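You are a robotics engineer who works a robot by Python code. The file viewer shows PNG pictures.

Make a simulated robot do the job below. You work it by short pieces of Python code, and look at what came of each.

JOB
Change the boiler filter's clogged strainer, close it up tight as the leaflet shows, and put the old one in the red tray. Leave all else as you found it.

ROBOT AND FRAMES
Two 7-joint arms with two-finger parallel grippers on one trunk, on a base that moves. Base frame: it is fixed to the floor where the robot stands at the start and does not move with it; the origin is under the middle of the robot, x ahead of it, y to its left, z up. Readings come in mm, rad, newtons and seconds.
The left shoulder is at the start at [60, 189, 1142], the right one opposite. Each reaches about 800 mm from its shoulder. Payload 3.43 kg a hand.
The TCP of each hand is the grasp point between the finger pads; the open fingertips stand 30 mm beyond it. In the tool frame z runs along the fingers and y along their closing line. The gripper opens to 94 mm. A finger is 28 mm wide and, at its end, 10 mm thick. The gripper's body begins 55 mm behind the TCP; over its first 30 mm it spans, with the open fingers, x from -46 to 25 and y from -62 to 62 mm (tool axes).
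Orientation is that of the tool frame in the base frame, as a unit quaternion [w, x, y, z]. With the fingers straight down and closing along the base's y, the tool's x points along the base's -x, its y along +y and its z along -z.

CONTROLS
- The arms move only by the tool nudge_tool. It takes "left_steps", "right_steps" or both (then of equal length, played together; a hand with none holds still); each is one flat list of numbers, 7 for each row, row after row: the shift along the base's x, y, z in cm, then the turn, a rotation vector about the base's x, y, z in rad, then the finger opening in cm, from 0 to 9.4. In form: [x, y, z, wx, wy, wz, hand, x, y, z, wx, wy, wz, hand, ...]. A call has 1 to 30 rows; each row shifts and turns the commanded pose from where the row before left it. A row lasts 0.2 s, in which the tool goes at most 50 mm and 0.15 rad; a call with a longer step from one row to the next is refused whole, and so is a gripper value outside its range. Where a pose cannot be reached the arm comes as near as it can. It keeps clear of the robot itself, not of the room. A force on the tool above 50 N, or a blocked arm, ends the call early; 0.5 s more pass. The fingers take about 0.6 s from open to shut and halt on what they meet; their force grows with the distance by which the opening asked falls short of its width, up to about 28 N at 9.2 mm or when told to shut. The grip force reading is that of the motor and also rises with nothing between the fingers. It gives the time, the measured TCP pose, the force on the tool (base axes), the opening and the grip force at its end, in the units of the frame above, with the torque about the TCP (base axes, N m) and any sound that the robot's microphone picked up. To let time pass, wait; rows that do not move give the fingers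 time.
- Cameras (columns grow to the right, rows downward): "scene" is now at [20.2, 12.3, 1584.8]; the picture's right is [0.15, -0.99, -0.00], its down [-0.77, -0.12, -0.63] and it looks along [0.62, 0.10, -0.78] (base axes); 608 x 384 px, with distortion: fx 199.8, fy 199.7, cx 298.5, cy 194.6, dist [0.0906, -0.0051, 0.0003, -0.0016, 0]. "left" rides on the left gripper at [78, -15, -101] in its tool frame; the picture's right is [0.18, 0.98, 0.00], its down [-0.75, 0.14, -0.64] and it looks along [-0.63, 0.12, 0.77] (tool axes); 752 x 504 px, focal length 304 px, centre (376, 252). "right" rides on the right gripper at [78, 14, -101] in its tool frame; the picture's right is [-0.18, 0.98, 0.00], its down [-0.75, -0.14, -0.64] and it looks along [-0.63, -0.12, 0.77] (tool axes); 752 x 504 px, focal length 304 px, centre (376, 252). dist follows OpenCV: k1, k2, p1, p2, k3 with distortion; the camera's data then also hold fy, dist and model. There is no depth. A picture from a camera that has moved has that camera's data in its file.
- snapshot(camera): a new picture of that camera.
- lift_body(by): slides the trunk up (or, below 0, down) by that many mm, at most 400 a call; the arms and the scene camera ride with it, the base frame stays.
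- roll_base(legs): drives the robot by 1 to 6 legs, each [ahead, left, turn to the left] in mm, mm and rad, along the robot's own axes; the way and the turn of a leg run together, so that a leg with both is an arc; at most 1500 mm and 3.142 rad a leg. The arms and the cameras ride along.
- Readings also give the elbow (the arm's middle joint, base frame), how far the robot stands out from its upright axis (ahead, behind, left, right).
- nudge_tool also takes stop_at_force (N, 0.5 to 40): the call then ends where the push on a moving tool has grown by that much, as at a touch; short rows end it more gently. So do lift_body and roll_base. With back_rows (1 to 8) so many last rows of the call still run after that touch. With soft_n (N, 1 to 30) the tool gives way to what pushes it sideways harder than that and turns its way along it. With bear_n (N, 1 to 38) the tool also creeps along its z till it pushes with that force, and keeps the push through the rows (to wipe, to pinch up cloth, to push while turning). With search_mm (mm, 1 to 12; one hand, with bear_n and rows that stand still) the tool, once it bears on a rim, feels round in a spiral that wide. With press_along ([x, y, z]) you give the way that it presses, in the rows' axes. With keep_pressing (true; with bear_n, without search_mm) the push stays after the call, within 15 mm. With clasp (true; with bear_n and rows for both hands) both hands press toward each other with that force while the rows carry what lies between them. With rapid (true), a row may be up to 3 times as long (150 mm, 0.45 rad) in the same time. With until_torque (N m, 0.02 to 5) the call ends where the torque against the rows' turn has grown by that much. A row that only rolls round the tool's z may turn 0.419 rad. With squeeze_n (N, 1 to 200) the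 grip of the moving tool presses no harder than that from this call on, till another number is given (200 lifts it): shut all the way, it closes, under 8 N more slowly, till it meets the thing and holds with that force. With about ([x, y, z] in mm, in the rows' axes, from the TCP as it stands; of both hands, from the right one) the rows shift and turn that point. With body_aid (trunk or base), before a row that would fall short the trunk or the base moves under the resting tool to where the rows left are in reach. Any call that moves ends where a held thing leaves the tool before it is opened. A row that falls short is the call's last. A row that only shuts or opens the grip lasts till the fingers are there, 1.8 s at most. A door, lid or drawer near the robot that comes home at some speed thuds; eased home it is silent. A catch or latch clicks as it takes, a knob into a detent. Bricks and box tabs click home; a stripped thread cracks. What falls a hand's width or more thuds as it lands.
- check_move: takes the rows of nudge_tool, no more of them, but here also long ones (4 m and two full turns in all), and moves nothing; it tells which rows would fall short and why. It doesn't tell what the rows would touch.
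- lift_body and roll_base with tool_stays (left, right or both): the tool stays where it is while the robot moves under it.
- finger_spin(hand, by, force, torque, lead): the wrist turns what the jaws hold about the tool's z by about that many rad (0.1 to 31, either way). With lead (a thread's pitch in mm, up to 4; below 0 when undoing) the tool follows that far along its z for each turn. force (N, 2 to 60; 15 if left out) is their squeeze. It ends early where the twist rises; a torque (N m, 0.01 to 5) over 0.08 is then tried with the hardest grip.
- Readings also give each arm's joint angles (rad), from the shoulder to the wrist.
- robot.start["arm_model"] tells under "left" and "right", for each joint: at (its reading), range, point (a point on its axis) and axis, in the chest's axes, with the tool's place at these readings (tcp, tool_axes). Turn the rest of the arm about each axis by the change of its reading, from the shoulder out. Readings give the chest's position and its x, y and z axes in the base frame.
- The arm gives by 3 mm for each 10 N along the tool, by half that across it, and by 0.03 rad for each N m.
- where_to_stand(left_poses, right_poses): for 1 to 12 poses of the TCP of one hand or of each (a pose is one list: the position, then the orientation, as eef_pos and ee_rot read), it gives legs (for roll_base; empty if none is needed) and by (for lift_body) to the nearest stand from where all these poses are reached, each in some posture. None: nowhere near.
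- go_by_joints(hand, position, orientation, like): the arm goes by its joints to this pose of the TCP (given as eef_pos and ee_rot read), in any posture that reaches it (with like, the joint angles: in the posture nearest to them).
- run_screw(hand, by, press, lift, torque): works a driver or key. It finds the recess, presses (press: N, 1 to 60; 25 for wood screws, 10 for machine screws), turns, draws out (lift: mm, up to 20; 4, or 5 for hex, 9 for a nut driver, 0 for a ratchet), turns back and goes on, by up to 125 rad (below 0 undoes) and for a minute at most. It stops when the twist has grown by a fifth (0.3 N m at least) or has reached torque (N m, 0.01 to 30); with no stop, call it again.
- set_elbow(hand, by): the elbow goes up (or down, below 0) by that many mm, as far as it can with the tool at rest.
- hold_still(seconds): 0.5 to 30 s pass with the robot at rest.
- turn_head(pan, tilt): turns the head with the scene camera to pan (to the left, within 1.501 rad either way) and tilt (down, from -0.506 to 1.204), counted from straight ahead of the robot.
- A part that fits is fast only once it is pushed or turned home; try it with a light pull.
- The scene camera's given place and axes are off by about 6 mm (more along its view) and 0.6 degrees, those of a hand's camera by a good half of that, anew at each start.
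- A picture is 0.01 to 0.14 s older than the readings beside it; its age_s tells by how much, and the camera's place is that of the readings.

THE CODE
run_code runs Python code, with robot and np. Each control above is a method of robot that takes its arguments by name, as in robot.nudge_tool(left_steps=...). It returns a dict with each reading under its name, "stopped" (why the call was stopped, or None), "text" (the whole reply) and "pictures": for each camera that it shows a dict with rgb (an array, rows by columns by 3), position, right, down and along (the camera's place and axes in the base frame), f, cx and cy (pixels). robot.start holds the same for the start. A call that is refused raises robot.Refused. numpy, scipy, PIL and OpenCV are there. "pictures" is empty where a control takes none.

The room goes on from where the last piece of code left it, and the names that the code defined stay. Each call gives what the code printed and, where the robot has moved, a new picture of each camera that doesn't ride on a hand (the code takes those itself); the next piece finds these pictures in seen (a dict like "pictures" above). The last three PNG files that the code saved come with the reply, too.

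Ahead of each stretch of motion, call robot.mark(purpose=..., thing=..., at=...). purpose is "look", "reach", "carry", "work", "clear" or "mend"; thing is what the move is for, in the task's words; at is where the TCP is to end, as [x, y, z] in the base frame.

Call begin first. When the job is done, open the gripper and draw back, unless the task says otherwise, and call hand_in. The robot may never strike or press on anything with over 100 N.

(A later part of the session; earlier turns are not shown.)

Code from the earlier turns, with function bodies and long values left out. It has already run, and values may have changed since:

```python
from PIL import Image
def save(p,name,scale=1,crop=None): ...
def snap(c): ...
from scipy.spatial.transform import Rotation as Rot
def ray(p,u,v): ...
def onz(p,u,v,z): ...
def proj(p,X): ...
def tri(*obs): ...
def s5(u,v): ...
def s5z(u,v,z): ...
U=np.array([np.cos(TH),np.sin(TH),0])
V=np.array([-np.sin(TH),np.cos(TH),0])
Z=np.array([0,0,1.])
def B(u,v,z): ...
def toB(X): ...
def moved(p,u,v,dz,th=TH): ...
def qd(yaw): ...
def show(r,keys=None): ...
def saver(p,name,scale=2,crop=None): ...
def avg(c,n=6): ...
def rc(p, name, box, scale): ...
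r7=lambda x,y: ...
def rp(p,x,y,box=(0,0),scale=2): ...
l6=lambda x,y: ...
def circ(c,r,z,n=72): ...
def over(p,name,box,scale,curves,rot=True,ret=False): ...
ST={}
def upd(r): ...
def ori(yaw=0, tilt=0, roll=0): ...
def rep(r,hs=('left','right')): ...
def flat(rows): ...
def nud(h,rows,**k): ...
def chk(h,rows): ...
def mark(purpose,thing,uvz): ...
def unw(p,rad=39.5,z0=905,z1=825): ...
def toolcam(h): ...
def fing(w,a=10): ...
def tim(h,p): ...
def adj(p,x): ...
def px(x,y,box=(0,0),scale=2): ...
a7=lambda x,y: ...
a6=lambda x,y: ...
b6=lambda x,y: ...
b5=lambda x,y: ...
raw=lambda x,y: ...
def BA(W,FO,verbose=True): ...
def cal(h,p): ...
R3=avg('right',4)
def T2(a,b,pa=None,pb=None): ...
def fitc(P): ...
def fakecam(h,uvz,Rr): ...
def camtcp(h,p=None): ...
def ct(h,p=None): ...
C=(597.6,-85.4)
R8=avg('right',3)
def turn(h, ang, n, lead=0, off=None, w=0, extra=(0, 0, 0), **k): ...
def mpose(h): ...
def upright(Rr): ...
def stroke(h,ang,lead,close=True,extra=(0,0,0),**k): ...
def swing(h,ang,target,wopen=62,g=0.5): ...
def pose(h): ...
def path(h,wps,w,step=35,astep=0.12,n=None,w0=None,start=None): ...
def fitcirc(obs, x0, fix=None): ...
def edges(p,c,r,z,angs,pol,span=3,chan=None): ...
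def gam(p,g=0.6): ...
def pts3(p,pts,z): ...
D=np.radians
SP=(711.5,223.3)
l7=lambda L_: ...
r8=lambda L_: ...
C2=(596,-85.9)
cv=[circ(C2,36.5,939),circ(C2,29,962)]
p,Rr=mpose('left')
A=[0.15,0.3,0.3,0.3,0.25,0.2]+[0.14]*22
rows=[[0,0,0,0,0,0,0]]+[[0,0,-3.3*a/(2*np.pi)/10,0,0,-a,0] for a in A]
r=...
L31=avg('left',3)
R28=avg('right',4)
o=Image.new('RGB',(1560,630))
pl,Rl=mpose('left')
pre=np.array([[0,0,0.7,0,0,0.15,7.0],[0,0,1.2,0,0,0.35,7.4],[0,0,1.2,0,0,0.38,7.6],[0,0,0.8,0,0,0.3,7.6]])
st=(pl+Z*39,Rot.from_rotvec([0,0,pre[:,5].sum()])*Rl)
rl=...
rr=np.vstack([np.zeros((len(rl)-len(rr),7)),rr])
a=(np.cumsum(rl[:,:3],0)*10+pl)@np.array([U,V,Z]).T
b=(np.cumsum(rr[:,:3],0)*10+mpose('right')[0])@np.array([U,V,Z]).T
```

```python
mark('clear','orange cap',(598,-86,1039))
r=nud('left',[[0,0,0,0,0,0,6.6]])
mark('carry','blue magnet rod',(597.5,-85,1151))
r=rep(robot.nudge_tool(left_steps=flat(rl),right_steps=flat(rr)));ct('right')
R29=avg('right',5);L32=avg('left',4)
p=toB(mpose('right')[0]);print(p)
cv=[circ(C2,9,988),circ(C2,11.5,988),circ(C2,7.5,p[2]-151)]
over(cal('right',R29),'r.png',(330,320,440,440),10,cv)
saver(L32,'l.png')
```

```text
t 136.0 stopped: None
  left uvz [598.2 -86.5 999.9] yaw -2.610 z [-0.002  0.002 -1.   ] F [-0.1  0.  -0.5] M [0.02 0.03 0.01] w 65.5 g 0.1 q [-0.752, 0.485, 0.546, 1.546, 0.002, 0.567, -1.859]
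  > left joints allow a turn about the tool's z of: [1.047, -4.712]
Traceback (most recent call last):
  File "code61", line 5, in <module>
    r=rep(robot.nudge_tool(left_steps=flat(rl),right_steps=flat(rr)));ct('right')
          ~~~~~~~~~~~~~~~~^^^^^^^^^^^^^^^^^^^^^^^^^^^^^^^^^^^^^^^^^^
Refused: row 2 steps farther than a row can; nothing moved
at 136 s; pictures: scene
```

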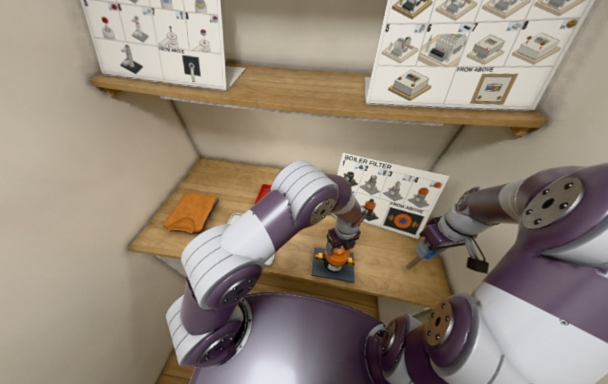

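```python
rl=path('left',[((598.5,-85,1034),ori(-2.28)),((625,0,1044),ori(-1.55)),((700,195,1020),ori(-0.3)),((711.5,223.2,990),ori())],76,w0=66,astep=0.14)
rr=path('right',[((585,-230,1160),ori(0.22)),((596,-105,1163),ori(0.03)),((597.5,-85,1151),ori())],0,n=11)
rr=np.vstack([np.zeros((len(rl)-len(rr),7)),rr])
a=(np.cumsum(rl[:,:3],0)*10+mpose('left')[0])@np.array([U,V,Z]).T;b=(np.cumsum(rr[:,:3],0)*10+mpose('right')[0])@np.array([U,V,Z]).T
print(np.hstack([a,b]).round())
t=robot.check_move(left_steps=flat(rl),right_steps=flat(rr))['text'];print(t)
if 'every row' in t and (a[:,1]-b[:,1]).min()>225:
    mark('carry','blue magnet rod',(597.5,-85,1151))
    r=rep(robot.nudge_tool(left_steps=flat(rl),right_steps=flat(rr)));ct('right')
    R29=avg('right',5);L32=avg('left',4)
    p=toB(mpose('right')[0]);print(p)
    cv=[circ(C2,9,988),circ(C2,11.5,988),circ(C2,7.5,p[2]-151)]
    over(cal('right',R29),'r.png',(330,320,440,440),10,cv)
    saver(L32,'l.png')
```

```text
[[ 598.  -86. 1010.  575. -321. 1120.]
 [ 598.  -86. 1026.  575. -321. 1120.]
 [ 599.  -85. 1035.  575. -321. 1120.]
 [ 601.  -78. 1038.  575. -321. 1120.]
 [ 605.  -63. 1040.  575. -321. 1120.]
 [ 611.  -44. 1042.  575. -321. 1120.]
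 [ 618.  -23. 1044.  575. -321. 1120.]
 [ 624.   -3. 1044.  575. -321. 1120.]
 [ 630.   16. 1044.  575. -321. 1120.]
 [ 638.   37. 1043.  577. -309. 1128.]
 [ 647.   60. 1042.  579. -286. 1141.]
 [ 656.   84. 1040.  582. -264. 1152.]
 [ 665.  107. 1037.  584. -241. 1159.]
 [ 674.  131. 1034.  586. -217. 1161.]
 [ 683.  153. 1030.  589. -192. 1162.]
 [ 691.  173. 1026.  591. -166. 1162.]
 [ 698.  191. 1021.  593. -141. 1163.]
 [ 704.  206. 1013.  595. -117. 1163.]
 [ 709.  218.  997.  597.  -94. 1158.]
 [ 712.  223.  990.  598.  -85. 1151.]]
every row is in reach
t 141.2 stopped: None
  left uvz [713.  222.4 987.8] yaw -0.007 z [-0.004  0.    -1.   ] F [0.2 0.8 0.3] M [ 0.02 -0.   -0.03] w 75.3 g 0.0 q [0.084, 0.525, 0.548, 1.513, -0.002, 0.557, -0.086]
  right uvz [ 597.5  -84.1 1152.6] yaw 0.005 z [-0.001 -0.006 -1.   ] F [ 0.1  0.3 -1.9] M [-0.04  0.03 -0.01] w 30.5 g 27.6 q [-0.347, 0.017, 0.333, 1.984, -0.007, 0.81, 0.346]
  > left joints allow a turn about the tool's z of: [2.793, -2.967]
  > right joints allow a turn about the tool's z of: [2.618, -3.316]
   cam-tcp [ 597.1  -83.5 1150.3] z [-0.0003 -0.0059 -1.    ] diff [-0.4  0.7 -2.3]
[ 597.33639098  -83.78876862 1151.42947658]
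at 141 s; pictures: scene, r.png, l.png
```

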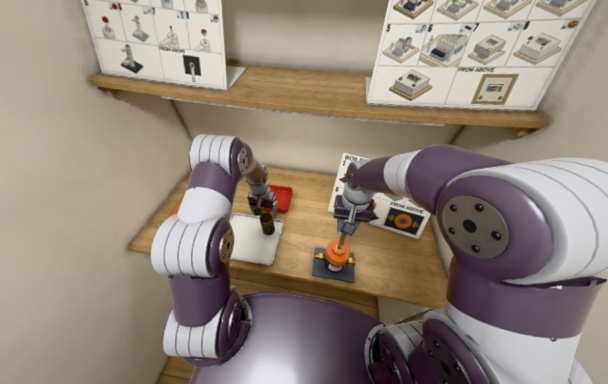

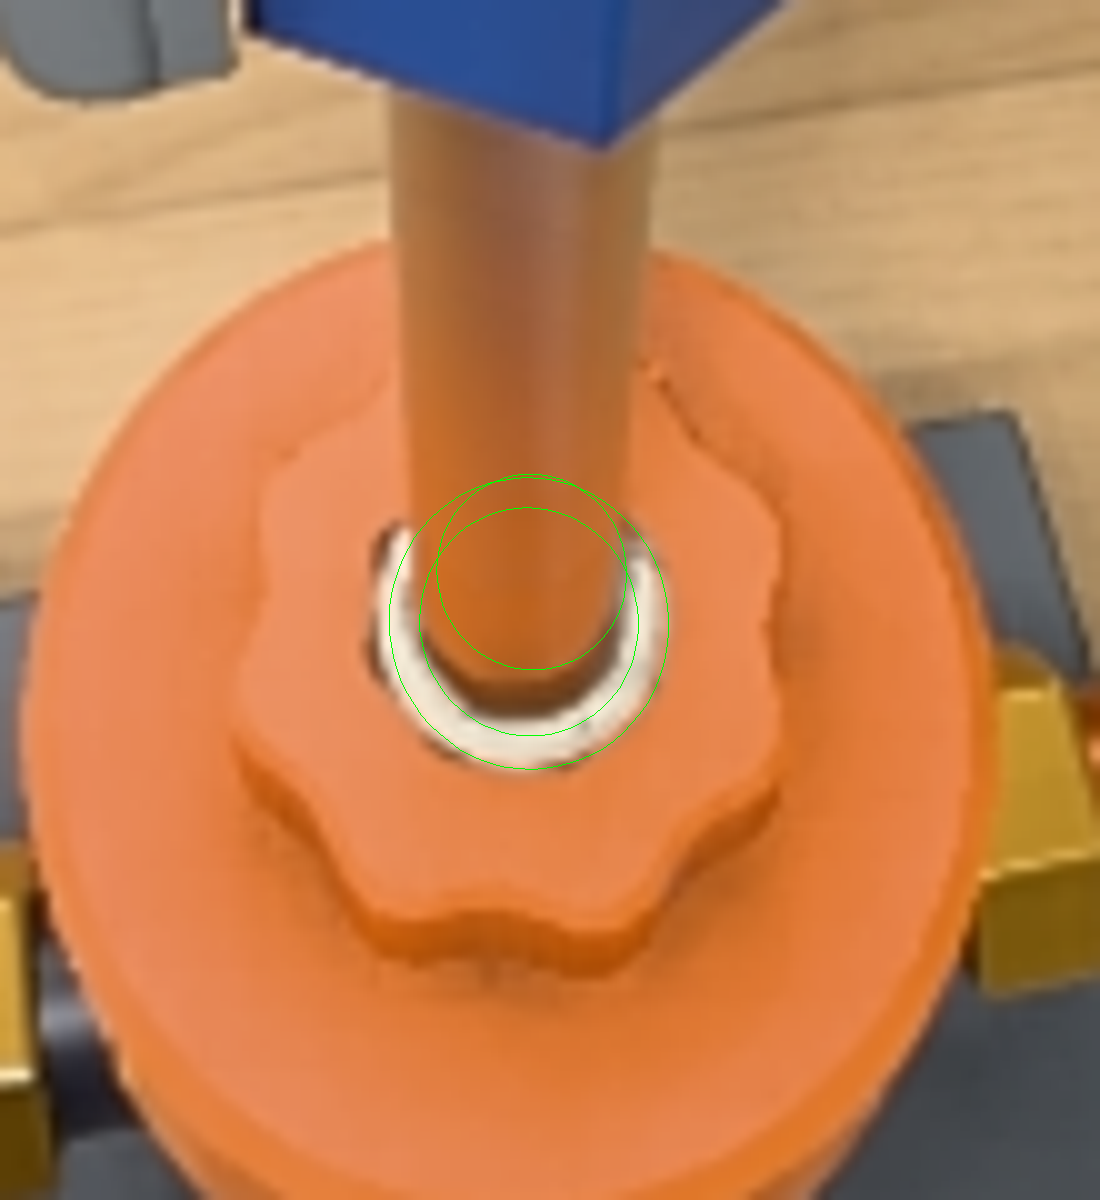

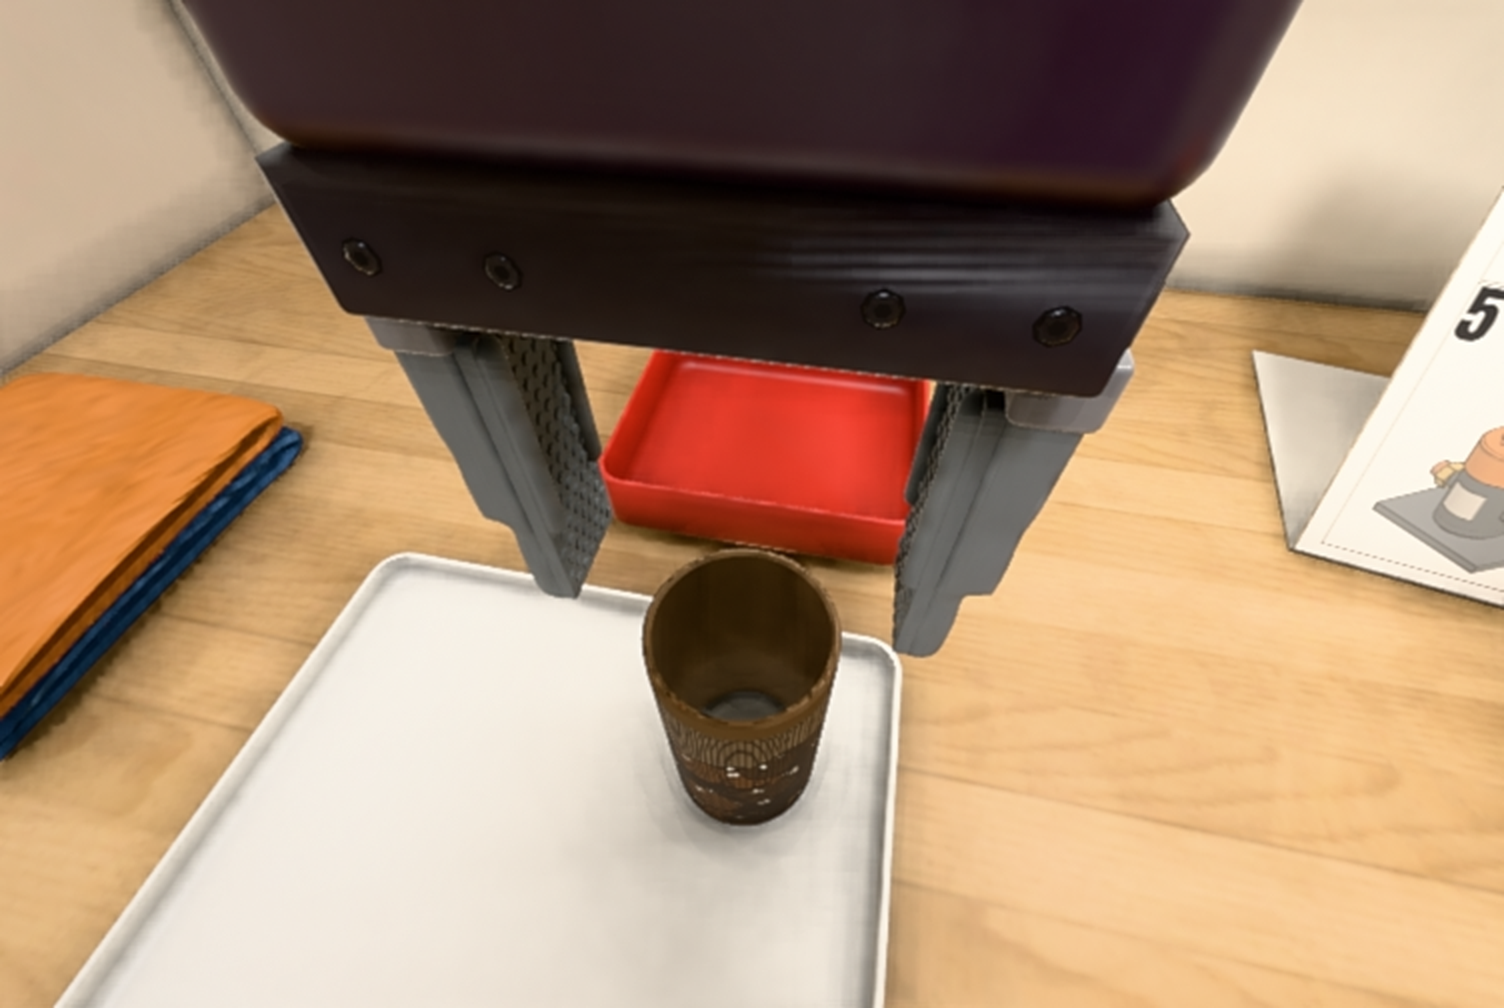

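```python
mark('work','push the blue magnet rod home',(597.5,-85,1022))
d=B(0.2,-0.2,0)/10
r=nud('right',[[d[0],d[1],-0.4,0,0,0,0]]+[[0,0,-0.4,0,0,0,0]]*6,stop_at_force=4);ct('right')
R30=avg('right',4)
over(cal('right',R30),'r.png',(310,280,460,440),7,[])
```

```text
t 143.1 stopped: None
  right uvz [ 596.4  -84.9 1123.9] yaw 0.005 z [-0.001 -0.006 -1.   ] F [ 0.1 -0.  -1.9] M [-0.   -0.02 -0.01] w 30.5 g 28.0 q [-0.346, 0.058, 0.38, 2.004, -0.009, 0.702, 0.346]
  > right joints allow a turn about the tool's z of: [2.618, -3.316]
   cam-tcp [ 597.7  -83.9 1124.6] z [ 0.0025 -0.0058 -1.    ] diff [1.4 1.  0.7]
at 143 s; pictures: scene, r.png
```

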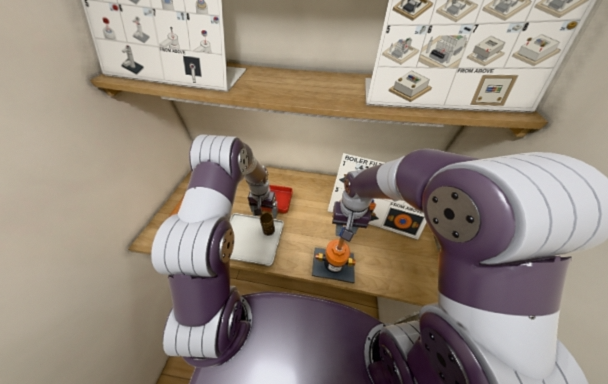

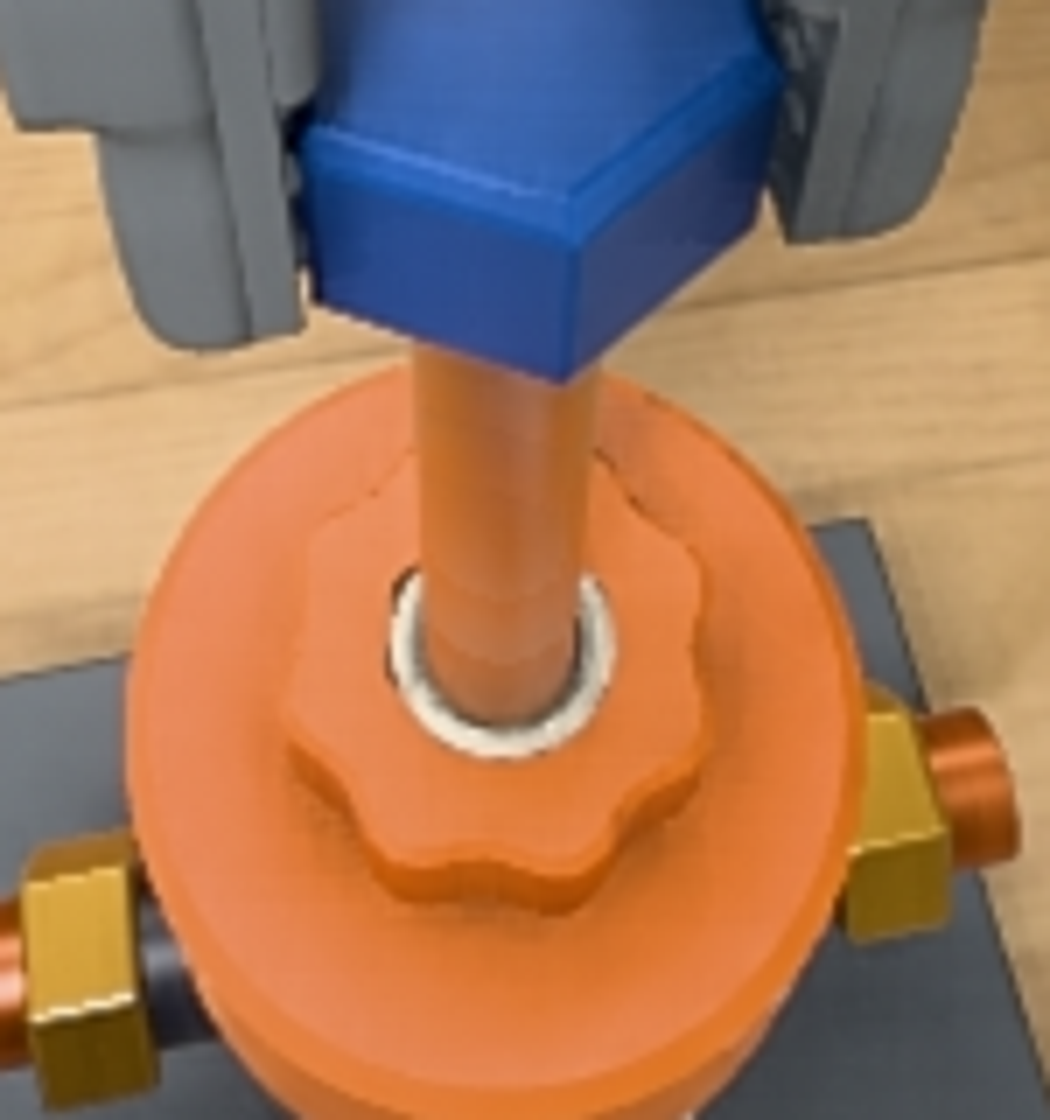

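```python
d=B(0.3,-0.6,0)/10/7
r=nud('right',[[d[0],d[1],-z,0,0,0,0] for z in (0.9,1.4,1.5,1.5,1.5,1.3,0.8)]);ct('right')
r=nud('right',[[0,0,-0.3,0,0,0,0]]*7,stop_at_force=6);ct('right')
R31=avg('right',4)
o=Image.new('RGB',(1920,960))
o.paste(over(cal('right',R3),'',(260,200,500,440),4,[],ret=True),(0,0))
o.paste(over(cal('right',R31),'',(260,200,500,440),4,[],ret=True),(960,0));o.save('r.png')
```

```text
t 144.9 stopped: None
  right uvz [ 596.   -85.7 1034.1] yaw 0.005 z [-0.    -0.004 -1.   ] F [ 1.4 -0.1 -2.5] M [-0.01 -0.1   0.01] w 30.5 g 28.1 q [-0.346, 0.222, 0.531, 1.983, -0.016, 0.407, 0.354]
  > right joints allow a turn about the tool's z of: [2.618, -3.316]
   cam-tcp [ 596.4  -85.1 1033.4] z [ 0.003  -0.0055 -1.    ] diff [ 0.3  0.5 -0.7]
t 146.5 stopped: stopped in row 6 (right hand): the force on the tool changed by as much as was asked; the commanded pose now lies on the row's line, as far along as the tool got
  right uvz [ 597.8  -84.1 1023.3] yaw 0.005 z [-0.002 -0.004 -1.   ] F [ 0.8 -0.5  0.2] M [ 0.01 -0.02  0.03] w 30.5 g 28.0 q [-0.344, 0.251, 0.545, 1.969, -0.012, 0.38, 0.349]
  > right joints allow a turn about the tool's z of: [2.618, -3.316]
  > stopped in row 6 (right hand): the force on the tool changed by as much as was asked; the commanded pose now lies on the row's line, as far along as the tool got
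   cam-tcp [ 596.8  -85.6 1022.8] z [-0.0012 -0.0068 -1.    ] diff [-1.  -1.6 -0.5]
at 147 s; pictures: scene, r.png
```

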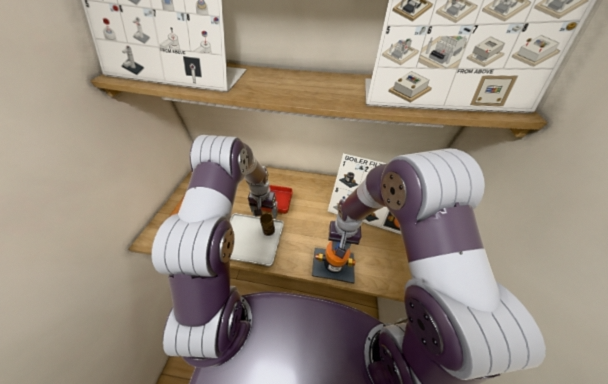

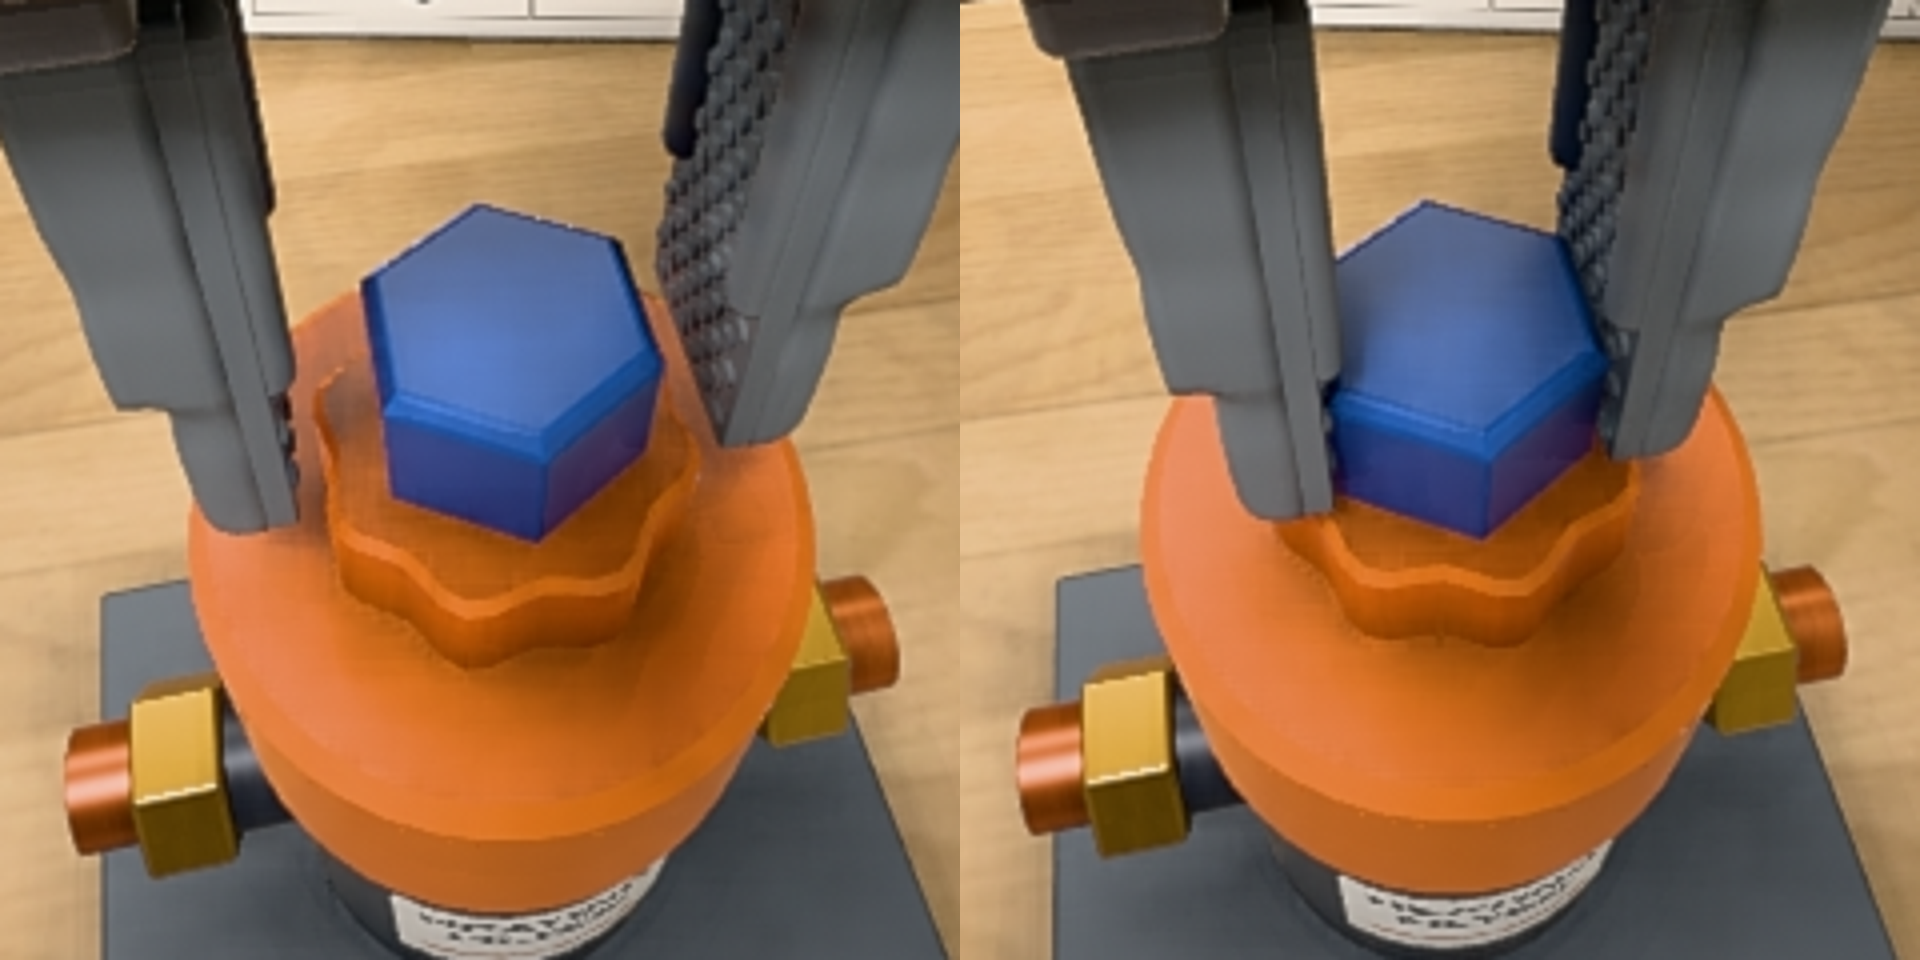

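```python
cL32=cal('left',L32)
e=edges(cL32,SP,28.5,932,D(np.r_[-110:111:10]),1,3)
print(fitcirc([(cL32,e)],(*SP,932,28.5),{2:932}))
TL_=0.35
rl=path('left',[((711.5,223.2,930),ori(0,TL_))],76,step=16,n=8)
rr=path('right',[((596,-86,1062),ori()),((575,-125,1130),ori()),((558,-158,1160),ori())],90,w0=60,n=8)
print(len(rl),len(rr))
t=robot.check_move(left_steps=flat(rl),right_steps=flat(rr))['text'];print(t)
st=(B(711.5,223.2,930),ori(0,TL_))
r2=path('left',[((716,224,975),None),((790,230,998),None),((878,236,985),None),((888,236,942),None)],0,start=st,step=28)
chk('left',np.vstack([rl,r2,[[0,0,-1.5,0,0,0,0]]]))
over(cal('left',L32),'l.png',(270,160,480,300),6,[[B(822,157,858),B(822,317,858),B(962,317,858),B(962,157,858),B(822,157,858)],circ((888,236),29,822)])
```

```text
(array([710. , 223.4, 932. ,  27.3]), np.float64(4.84))
8 8
every row is in reach
every row is in reach
at 147 s; pictures: scene, l.png
```

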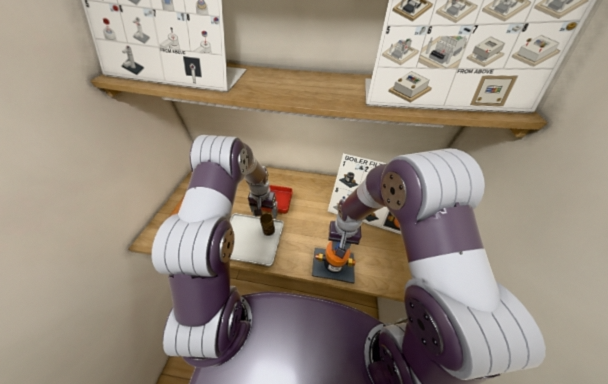

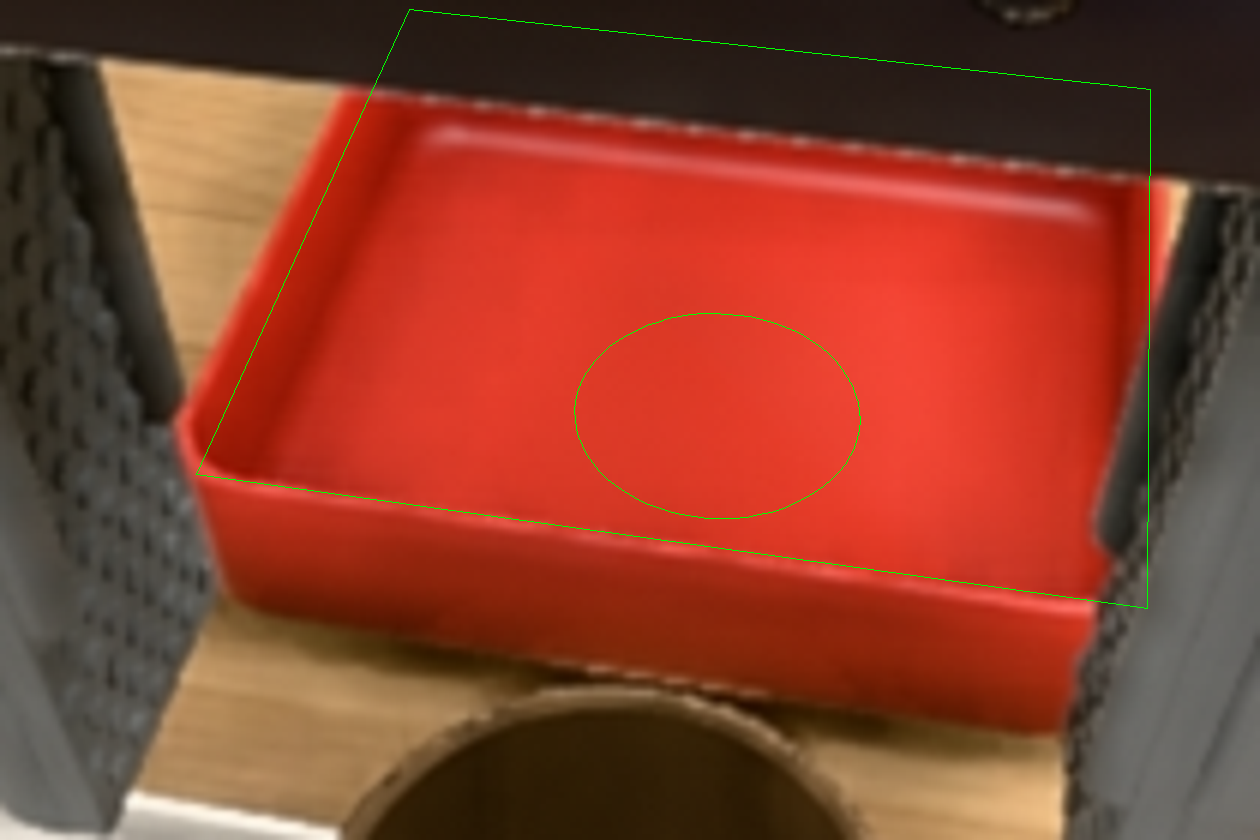

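```python
mark('clear','blue magnet rod',(558,-158,1160))
r=nud('right',[[0,0,0,0,0,0,5.6]])
mark('reach','old strainer',(711.5,223.2,930))
r=rep(robot.nudge_tool(left_steps=flat(rl),right_steps=flat(rr)));ct('left')
L33=avg('left',3);R32=avg('right',5)
over(cal('left',L33),'l.png',(230,160,520,450),4,[circ(SP,28.5,932)])
saver(R32,'r.png')
```

```text
t 147.1 stopped: None
  right uvz [ 597.7  -83.6 1023.5] yaw 0.005 z [-0.002 -0.004 -1.   ] F [ 0.1 -0.1  0.9] M [0.01 0.02 0.01] w 55.7 g 0.0 q [-0.344, 0.251, 0.545, 1.967, -0.012, 0.382, 0.351]
  > right joints allow a turn about the tool's z of: [2.618, -3.316]
t 149.2 stopped: None
  left uvz [709.2 223.8 931. ] yaw 0.002 z [ 0.344 -0.002 -0.939] F [ 1.1 -0.2 -0.5] M [ 0.01 -0.03 -0.03] w 75.3 g 0.1 q [0.103, 0.218, 1.306, 1.206, 0.548, 0.073, -0.641]
  right uvz [ 557.1 -158.6 1160.8] yaw -0.001 z [-0.001  0.006 -1.   ] F [ 0.3 -0.2  0.3] M [0.   0.02 0.02] w 89.8 g 0.1 q [-0.11, -0.145, 0.335, 2.187, 0.01, 0.766, 0.103]
  > left joints allow a turn about the tool's z of: [2.793, -5.934]
  > right joints allow a turn about the tool's z of: [2.793, -3.142]
   cam-tcp [709.5 223.9 930.4] z [ 0.3444 -0.0038 -0.9388] diff [ 0.3  0.2 -0.6]
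at 149 s; pictures: scene, l.png, r.png
```

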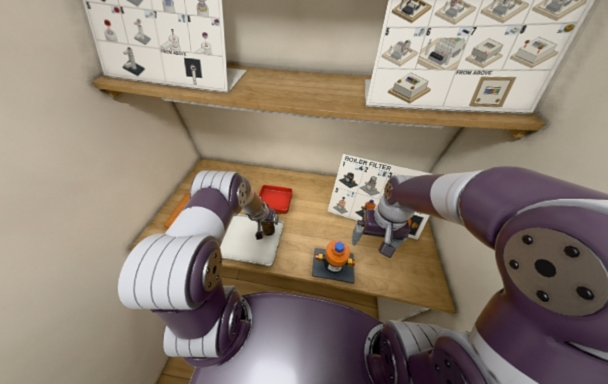

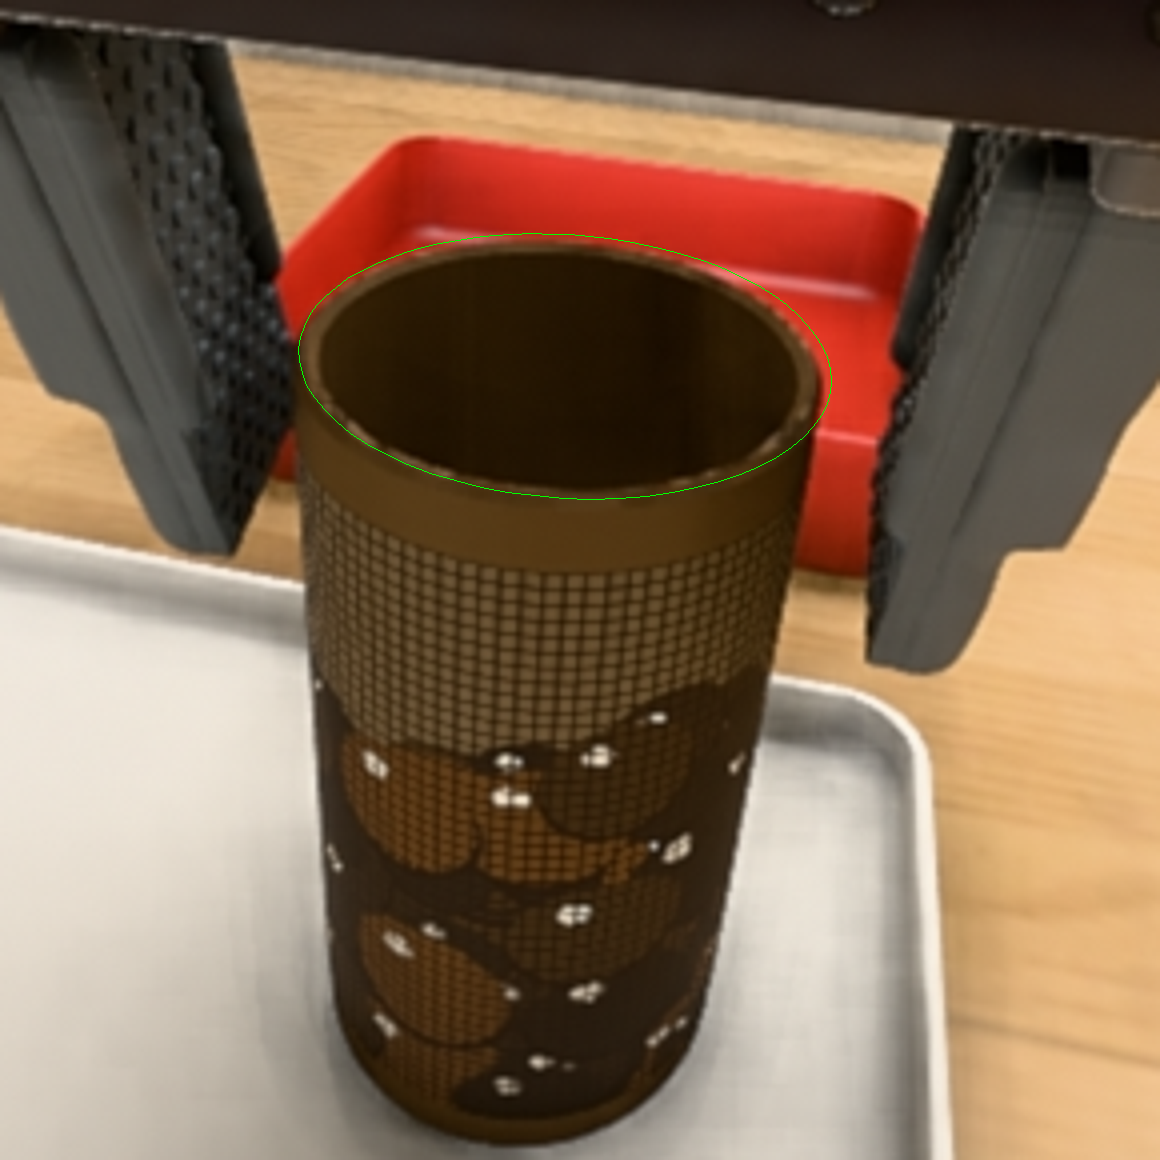

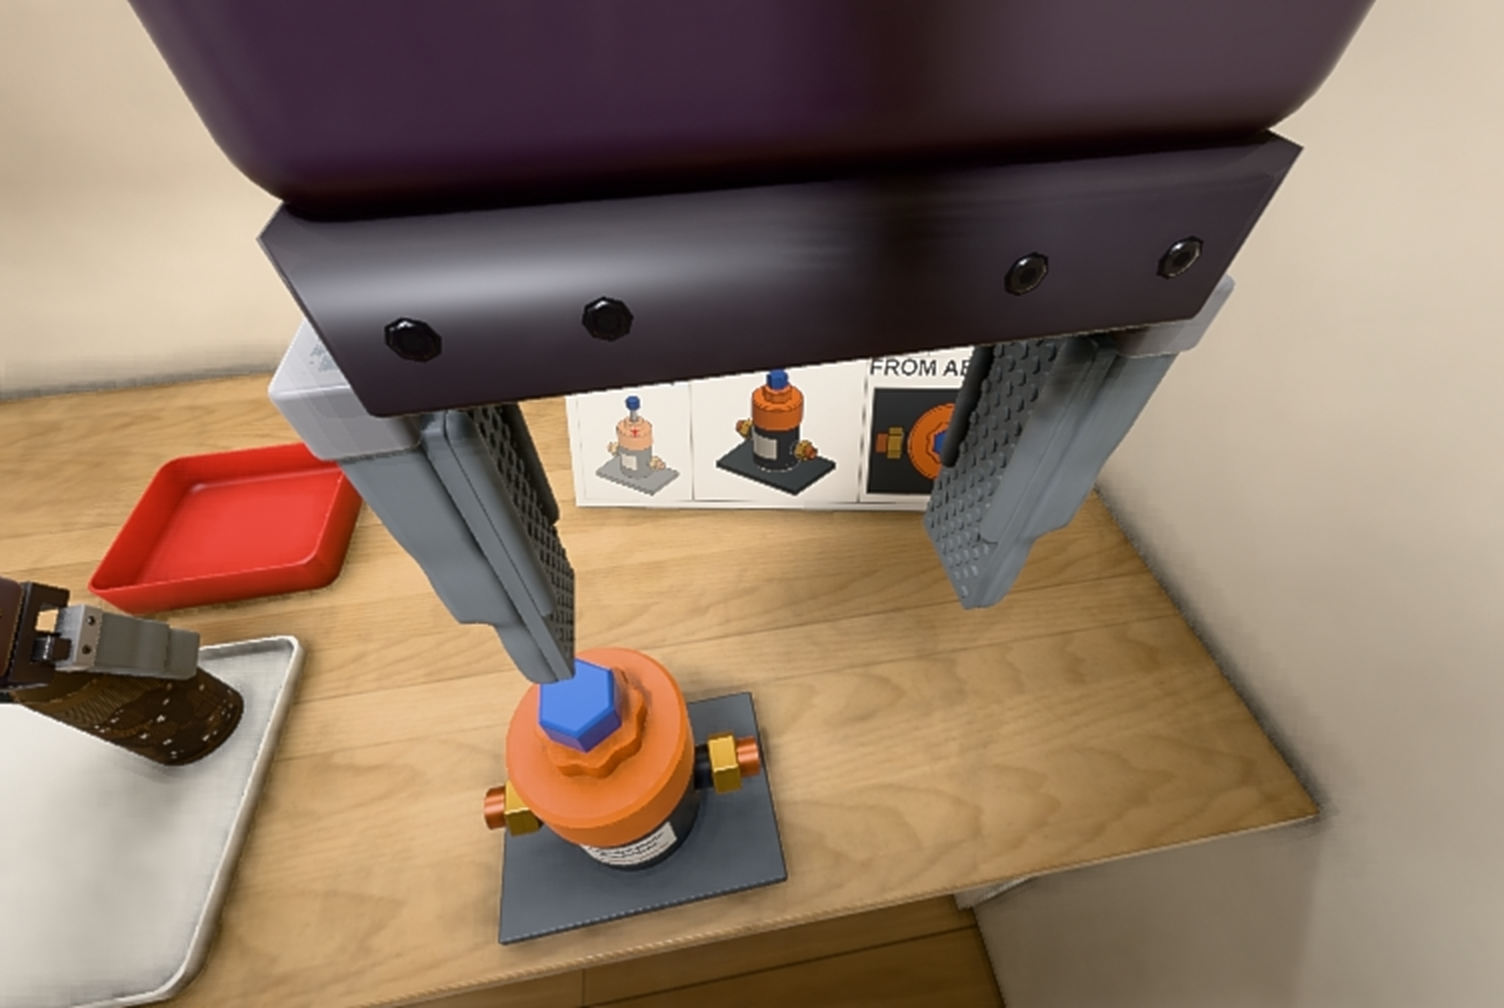

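```python
r=nud('left',[[0,0,0,0,0,0,0]],squeeze_n=15)
rows=path('left',[((713,224,975),None),((790,230,1000),None),((876,236,986),None),((886,236,943),None)],0,step=27)
print(((np.cumsum(rows[:,:3],0)*10+mpose('left')[0])@np.array([U,V,Z]).T).round())
t=chk('left',rows)
if 'every row' in t and 54<ST['left_width']<60:
    mark('carry','old strainer to the red tray',(886,236,930))
    r=nud('left',rows);ct('left')
L34=avg('left',3);R33=avg('right',3)
saver(L34,'l.png');rc(R33,'r.png',(0,180,250,400),4)
```

```text
t 150.3 stopped: None
  left uvz [709.1 223.7 930.9] yaw 0.001 z [ 0.342 -0.004 -0.94 ] F [ 0.6 -0.2  0.2] M [ 0.02 -0.03  0.01] w 57.7 g 13.6 q [0.103, 0.227, 1.293, 1.213, 0.541, 0.073, -0.635]
  > left joints allow a turn about the tool's z of: [2.793, -5.934]
[[ 710.  224.  948.]
 [ 712.  224.  973.]
 [ 724.  225.  985.]
 [ 751.  227.  995.]
 [ 781.  229. 1000.]
 [ 809.  231.  999.]
 [ 839.  234.  996.]
 [ 865.  235.  991.]
 [ 878.  236.  983.]
 [ 885.  236.  957.]
 [ 886.  236.  943.]]
every row is in reach
t 153.0 stopped: None
  left uvz [887.5 234.2 941.7] yaw 0.001 z [ 0.342 -0.004 -0.94 ] F [-0.2 -0.3 -0.2] M [-0.03 -0.06 -0.01] w 57.4 g 13.6 q [0.093, 1.004, 0.403, 0.944, 0.08, 0.445, -0.157]
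  > left joints allow a turn about the tool's z of: [2.793, -3.142]
   cam-tcp [887.1 236.5 941.5] z [ 0.3407 -0.0039 -0.9402] diff [-0.3  2.3 -0.2]
at 153 s; pictures: scene, l.png, r.png
```

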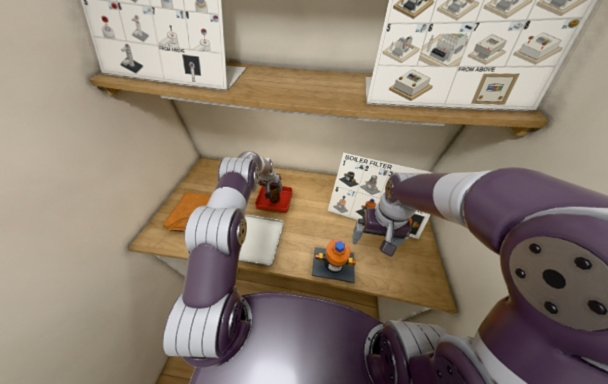

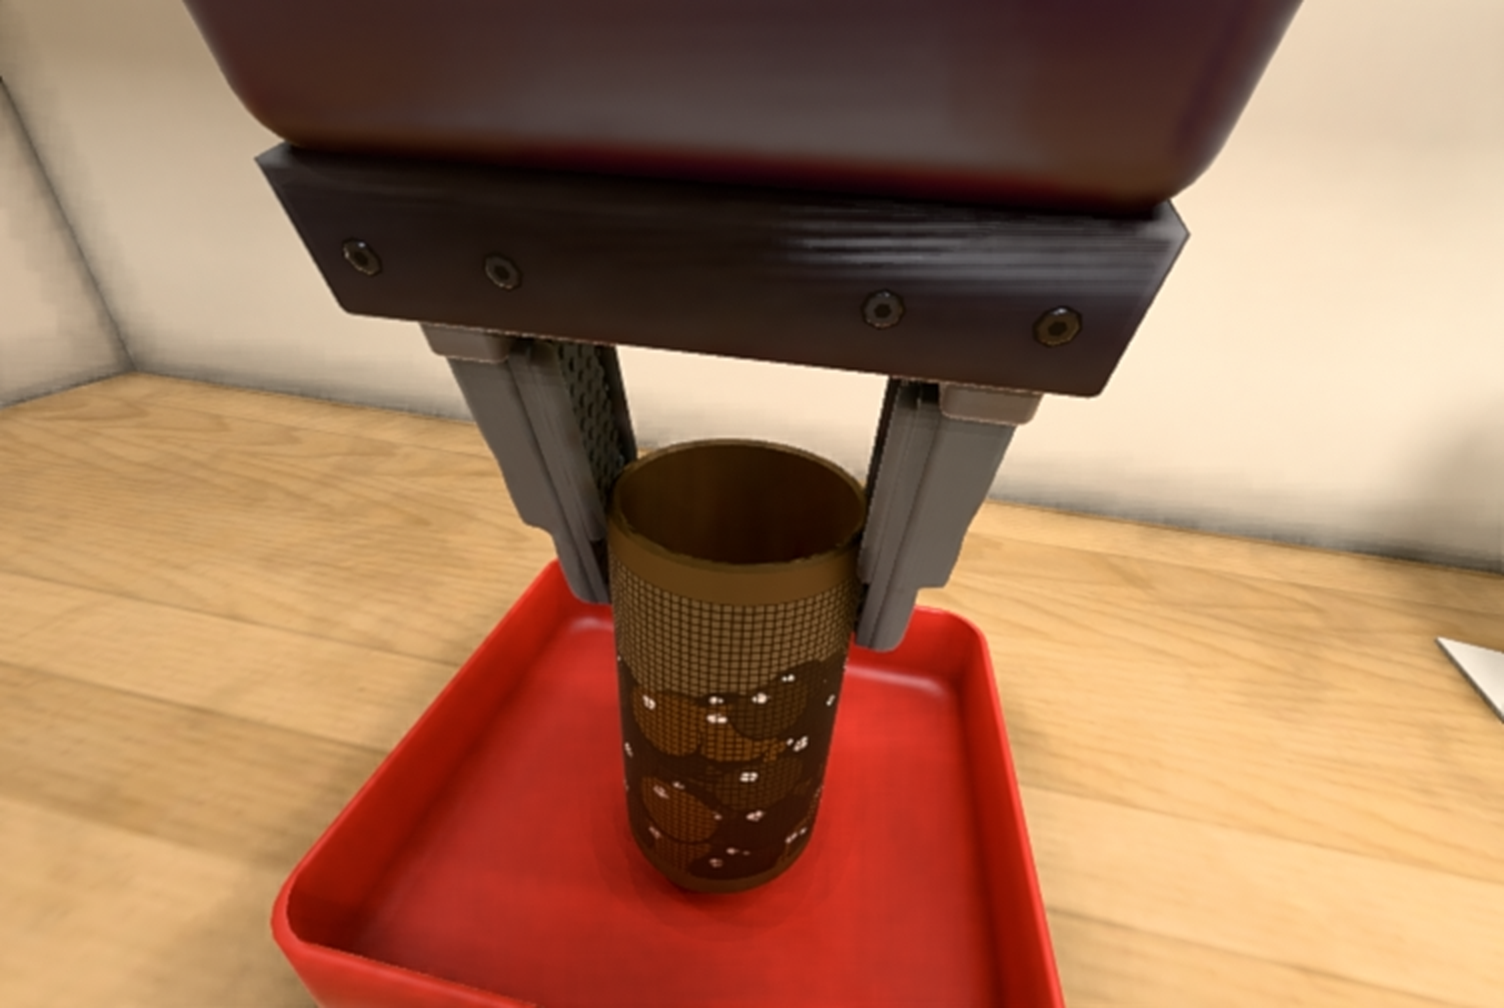

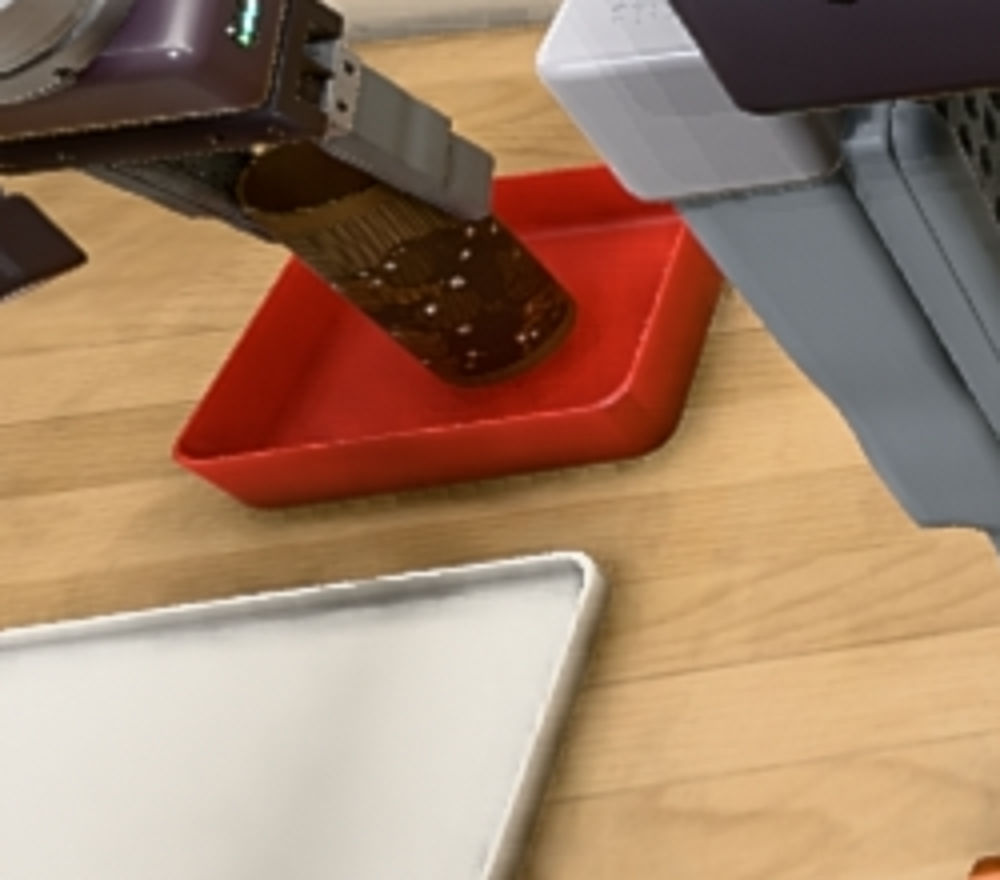

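```python
r=nud('left',[[0,0,-0.3,0,0,0,0]]*6,stop_at_force=3);ct('left')
if r['stopped']:
    mark('clear','old strainer',(660,200,1100))
    r=nud('left',[[0,0,0,0,0,0,8.4]],squeeze_n=200)
    rows=path('left',[((862,234,985),ori(0,0.33)),((770,220,1055),ori(0,0.2)),((660,200,1100),ori(0,0.0))],90,step=36)
    t=chk('left',rows)
    if 'every row' in t: r=nud('left',rows)
L35=avg('left',3);R34=avg('right',3)
saver(L35,'l.png');saver(R34,'r.png')
```

```text
t 154.7 stopped: stopped in row 6 (left hand): the force on the tool changed by as much as was asked; the commanded pose now lies on the row's line, as far along as the tool got
  left uvz [886.5 234.4 931.5] yaw 0.002 z [ 0.342 -0.002 -0.94 ] F [ 0.4 -1.2  0.3] M [0.02 0.01 0.03] w 57.4 g 13.0 q [0.091, 1.03, 0.403, 0.929, 0.079, 0.431, -0.154]
  > left joints allow a turn about the tool's z of: [2.793, -3.142]
  > stopped in row 6 (left hand): the force on the tool changed by as much as was asked; the commanded pose now lies on the row's line, as far along as the tool got
   cam-tcp [886.2 234.5 929.4] z [ 0.3411 -0.0021 -0.94  ] diff [-0.3  0.1 -2.1]
t 155.2 stopped: None
  left uvz [887.1 235.3 930.7] yaw 0.003 z [ 0.342 -0.004 -0.94 ] F [ 0.3 -0.2 -0.6] M [-0.02 -0.03  0.02] w 83.8 g 0.0 q [0.091, 1.025, 0.407, 0.934, 0.079, 0.429, -0.155]
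  > left joints allow a turn about the tool's z of: [2.793, -3.142]
every row is in reach
t 157.6 stopped: None
  left uvz [ 660.3  200.2 1099.5] yaw 0.001 z [ 0.005  0.006 -1.   ] F [-1.1 -0.1 -0.5] M [-0.01  0.01  0.  ] w 89.7 g 0.0 q [0.026, 0.129, 0.539, 1.74, -0.007, 0.726, -0.021]
  > left joints allow a turn about the tool's z of: [2.967, -2.967]
at 158 s; pictures: scene, l.png, r.png
```

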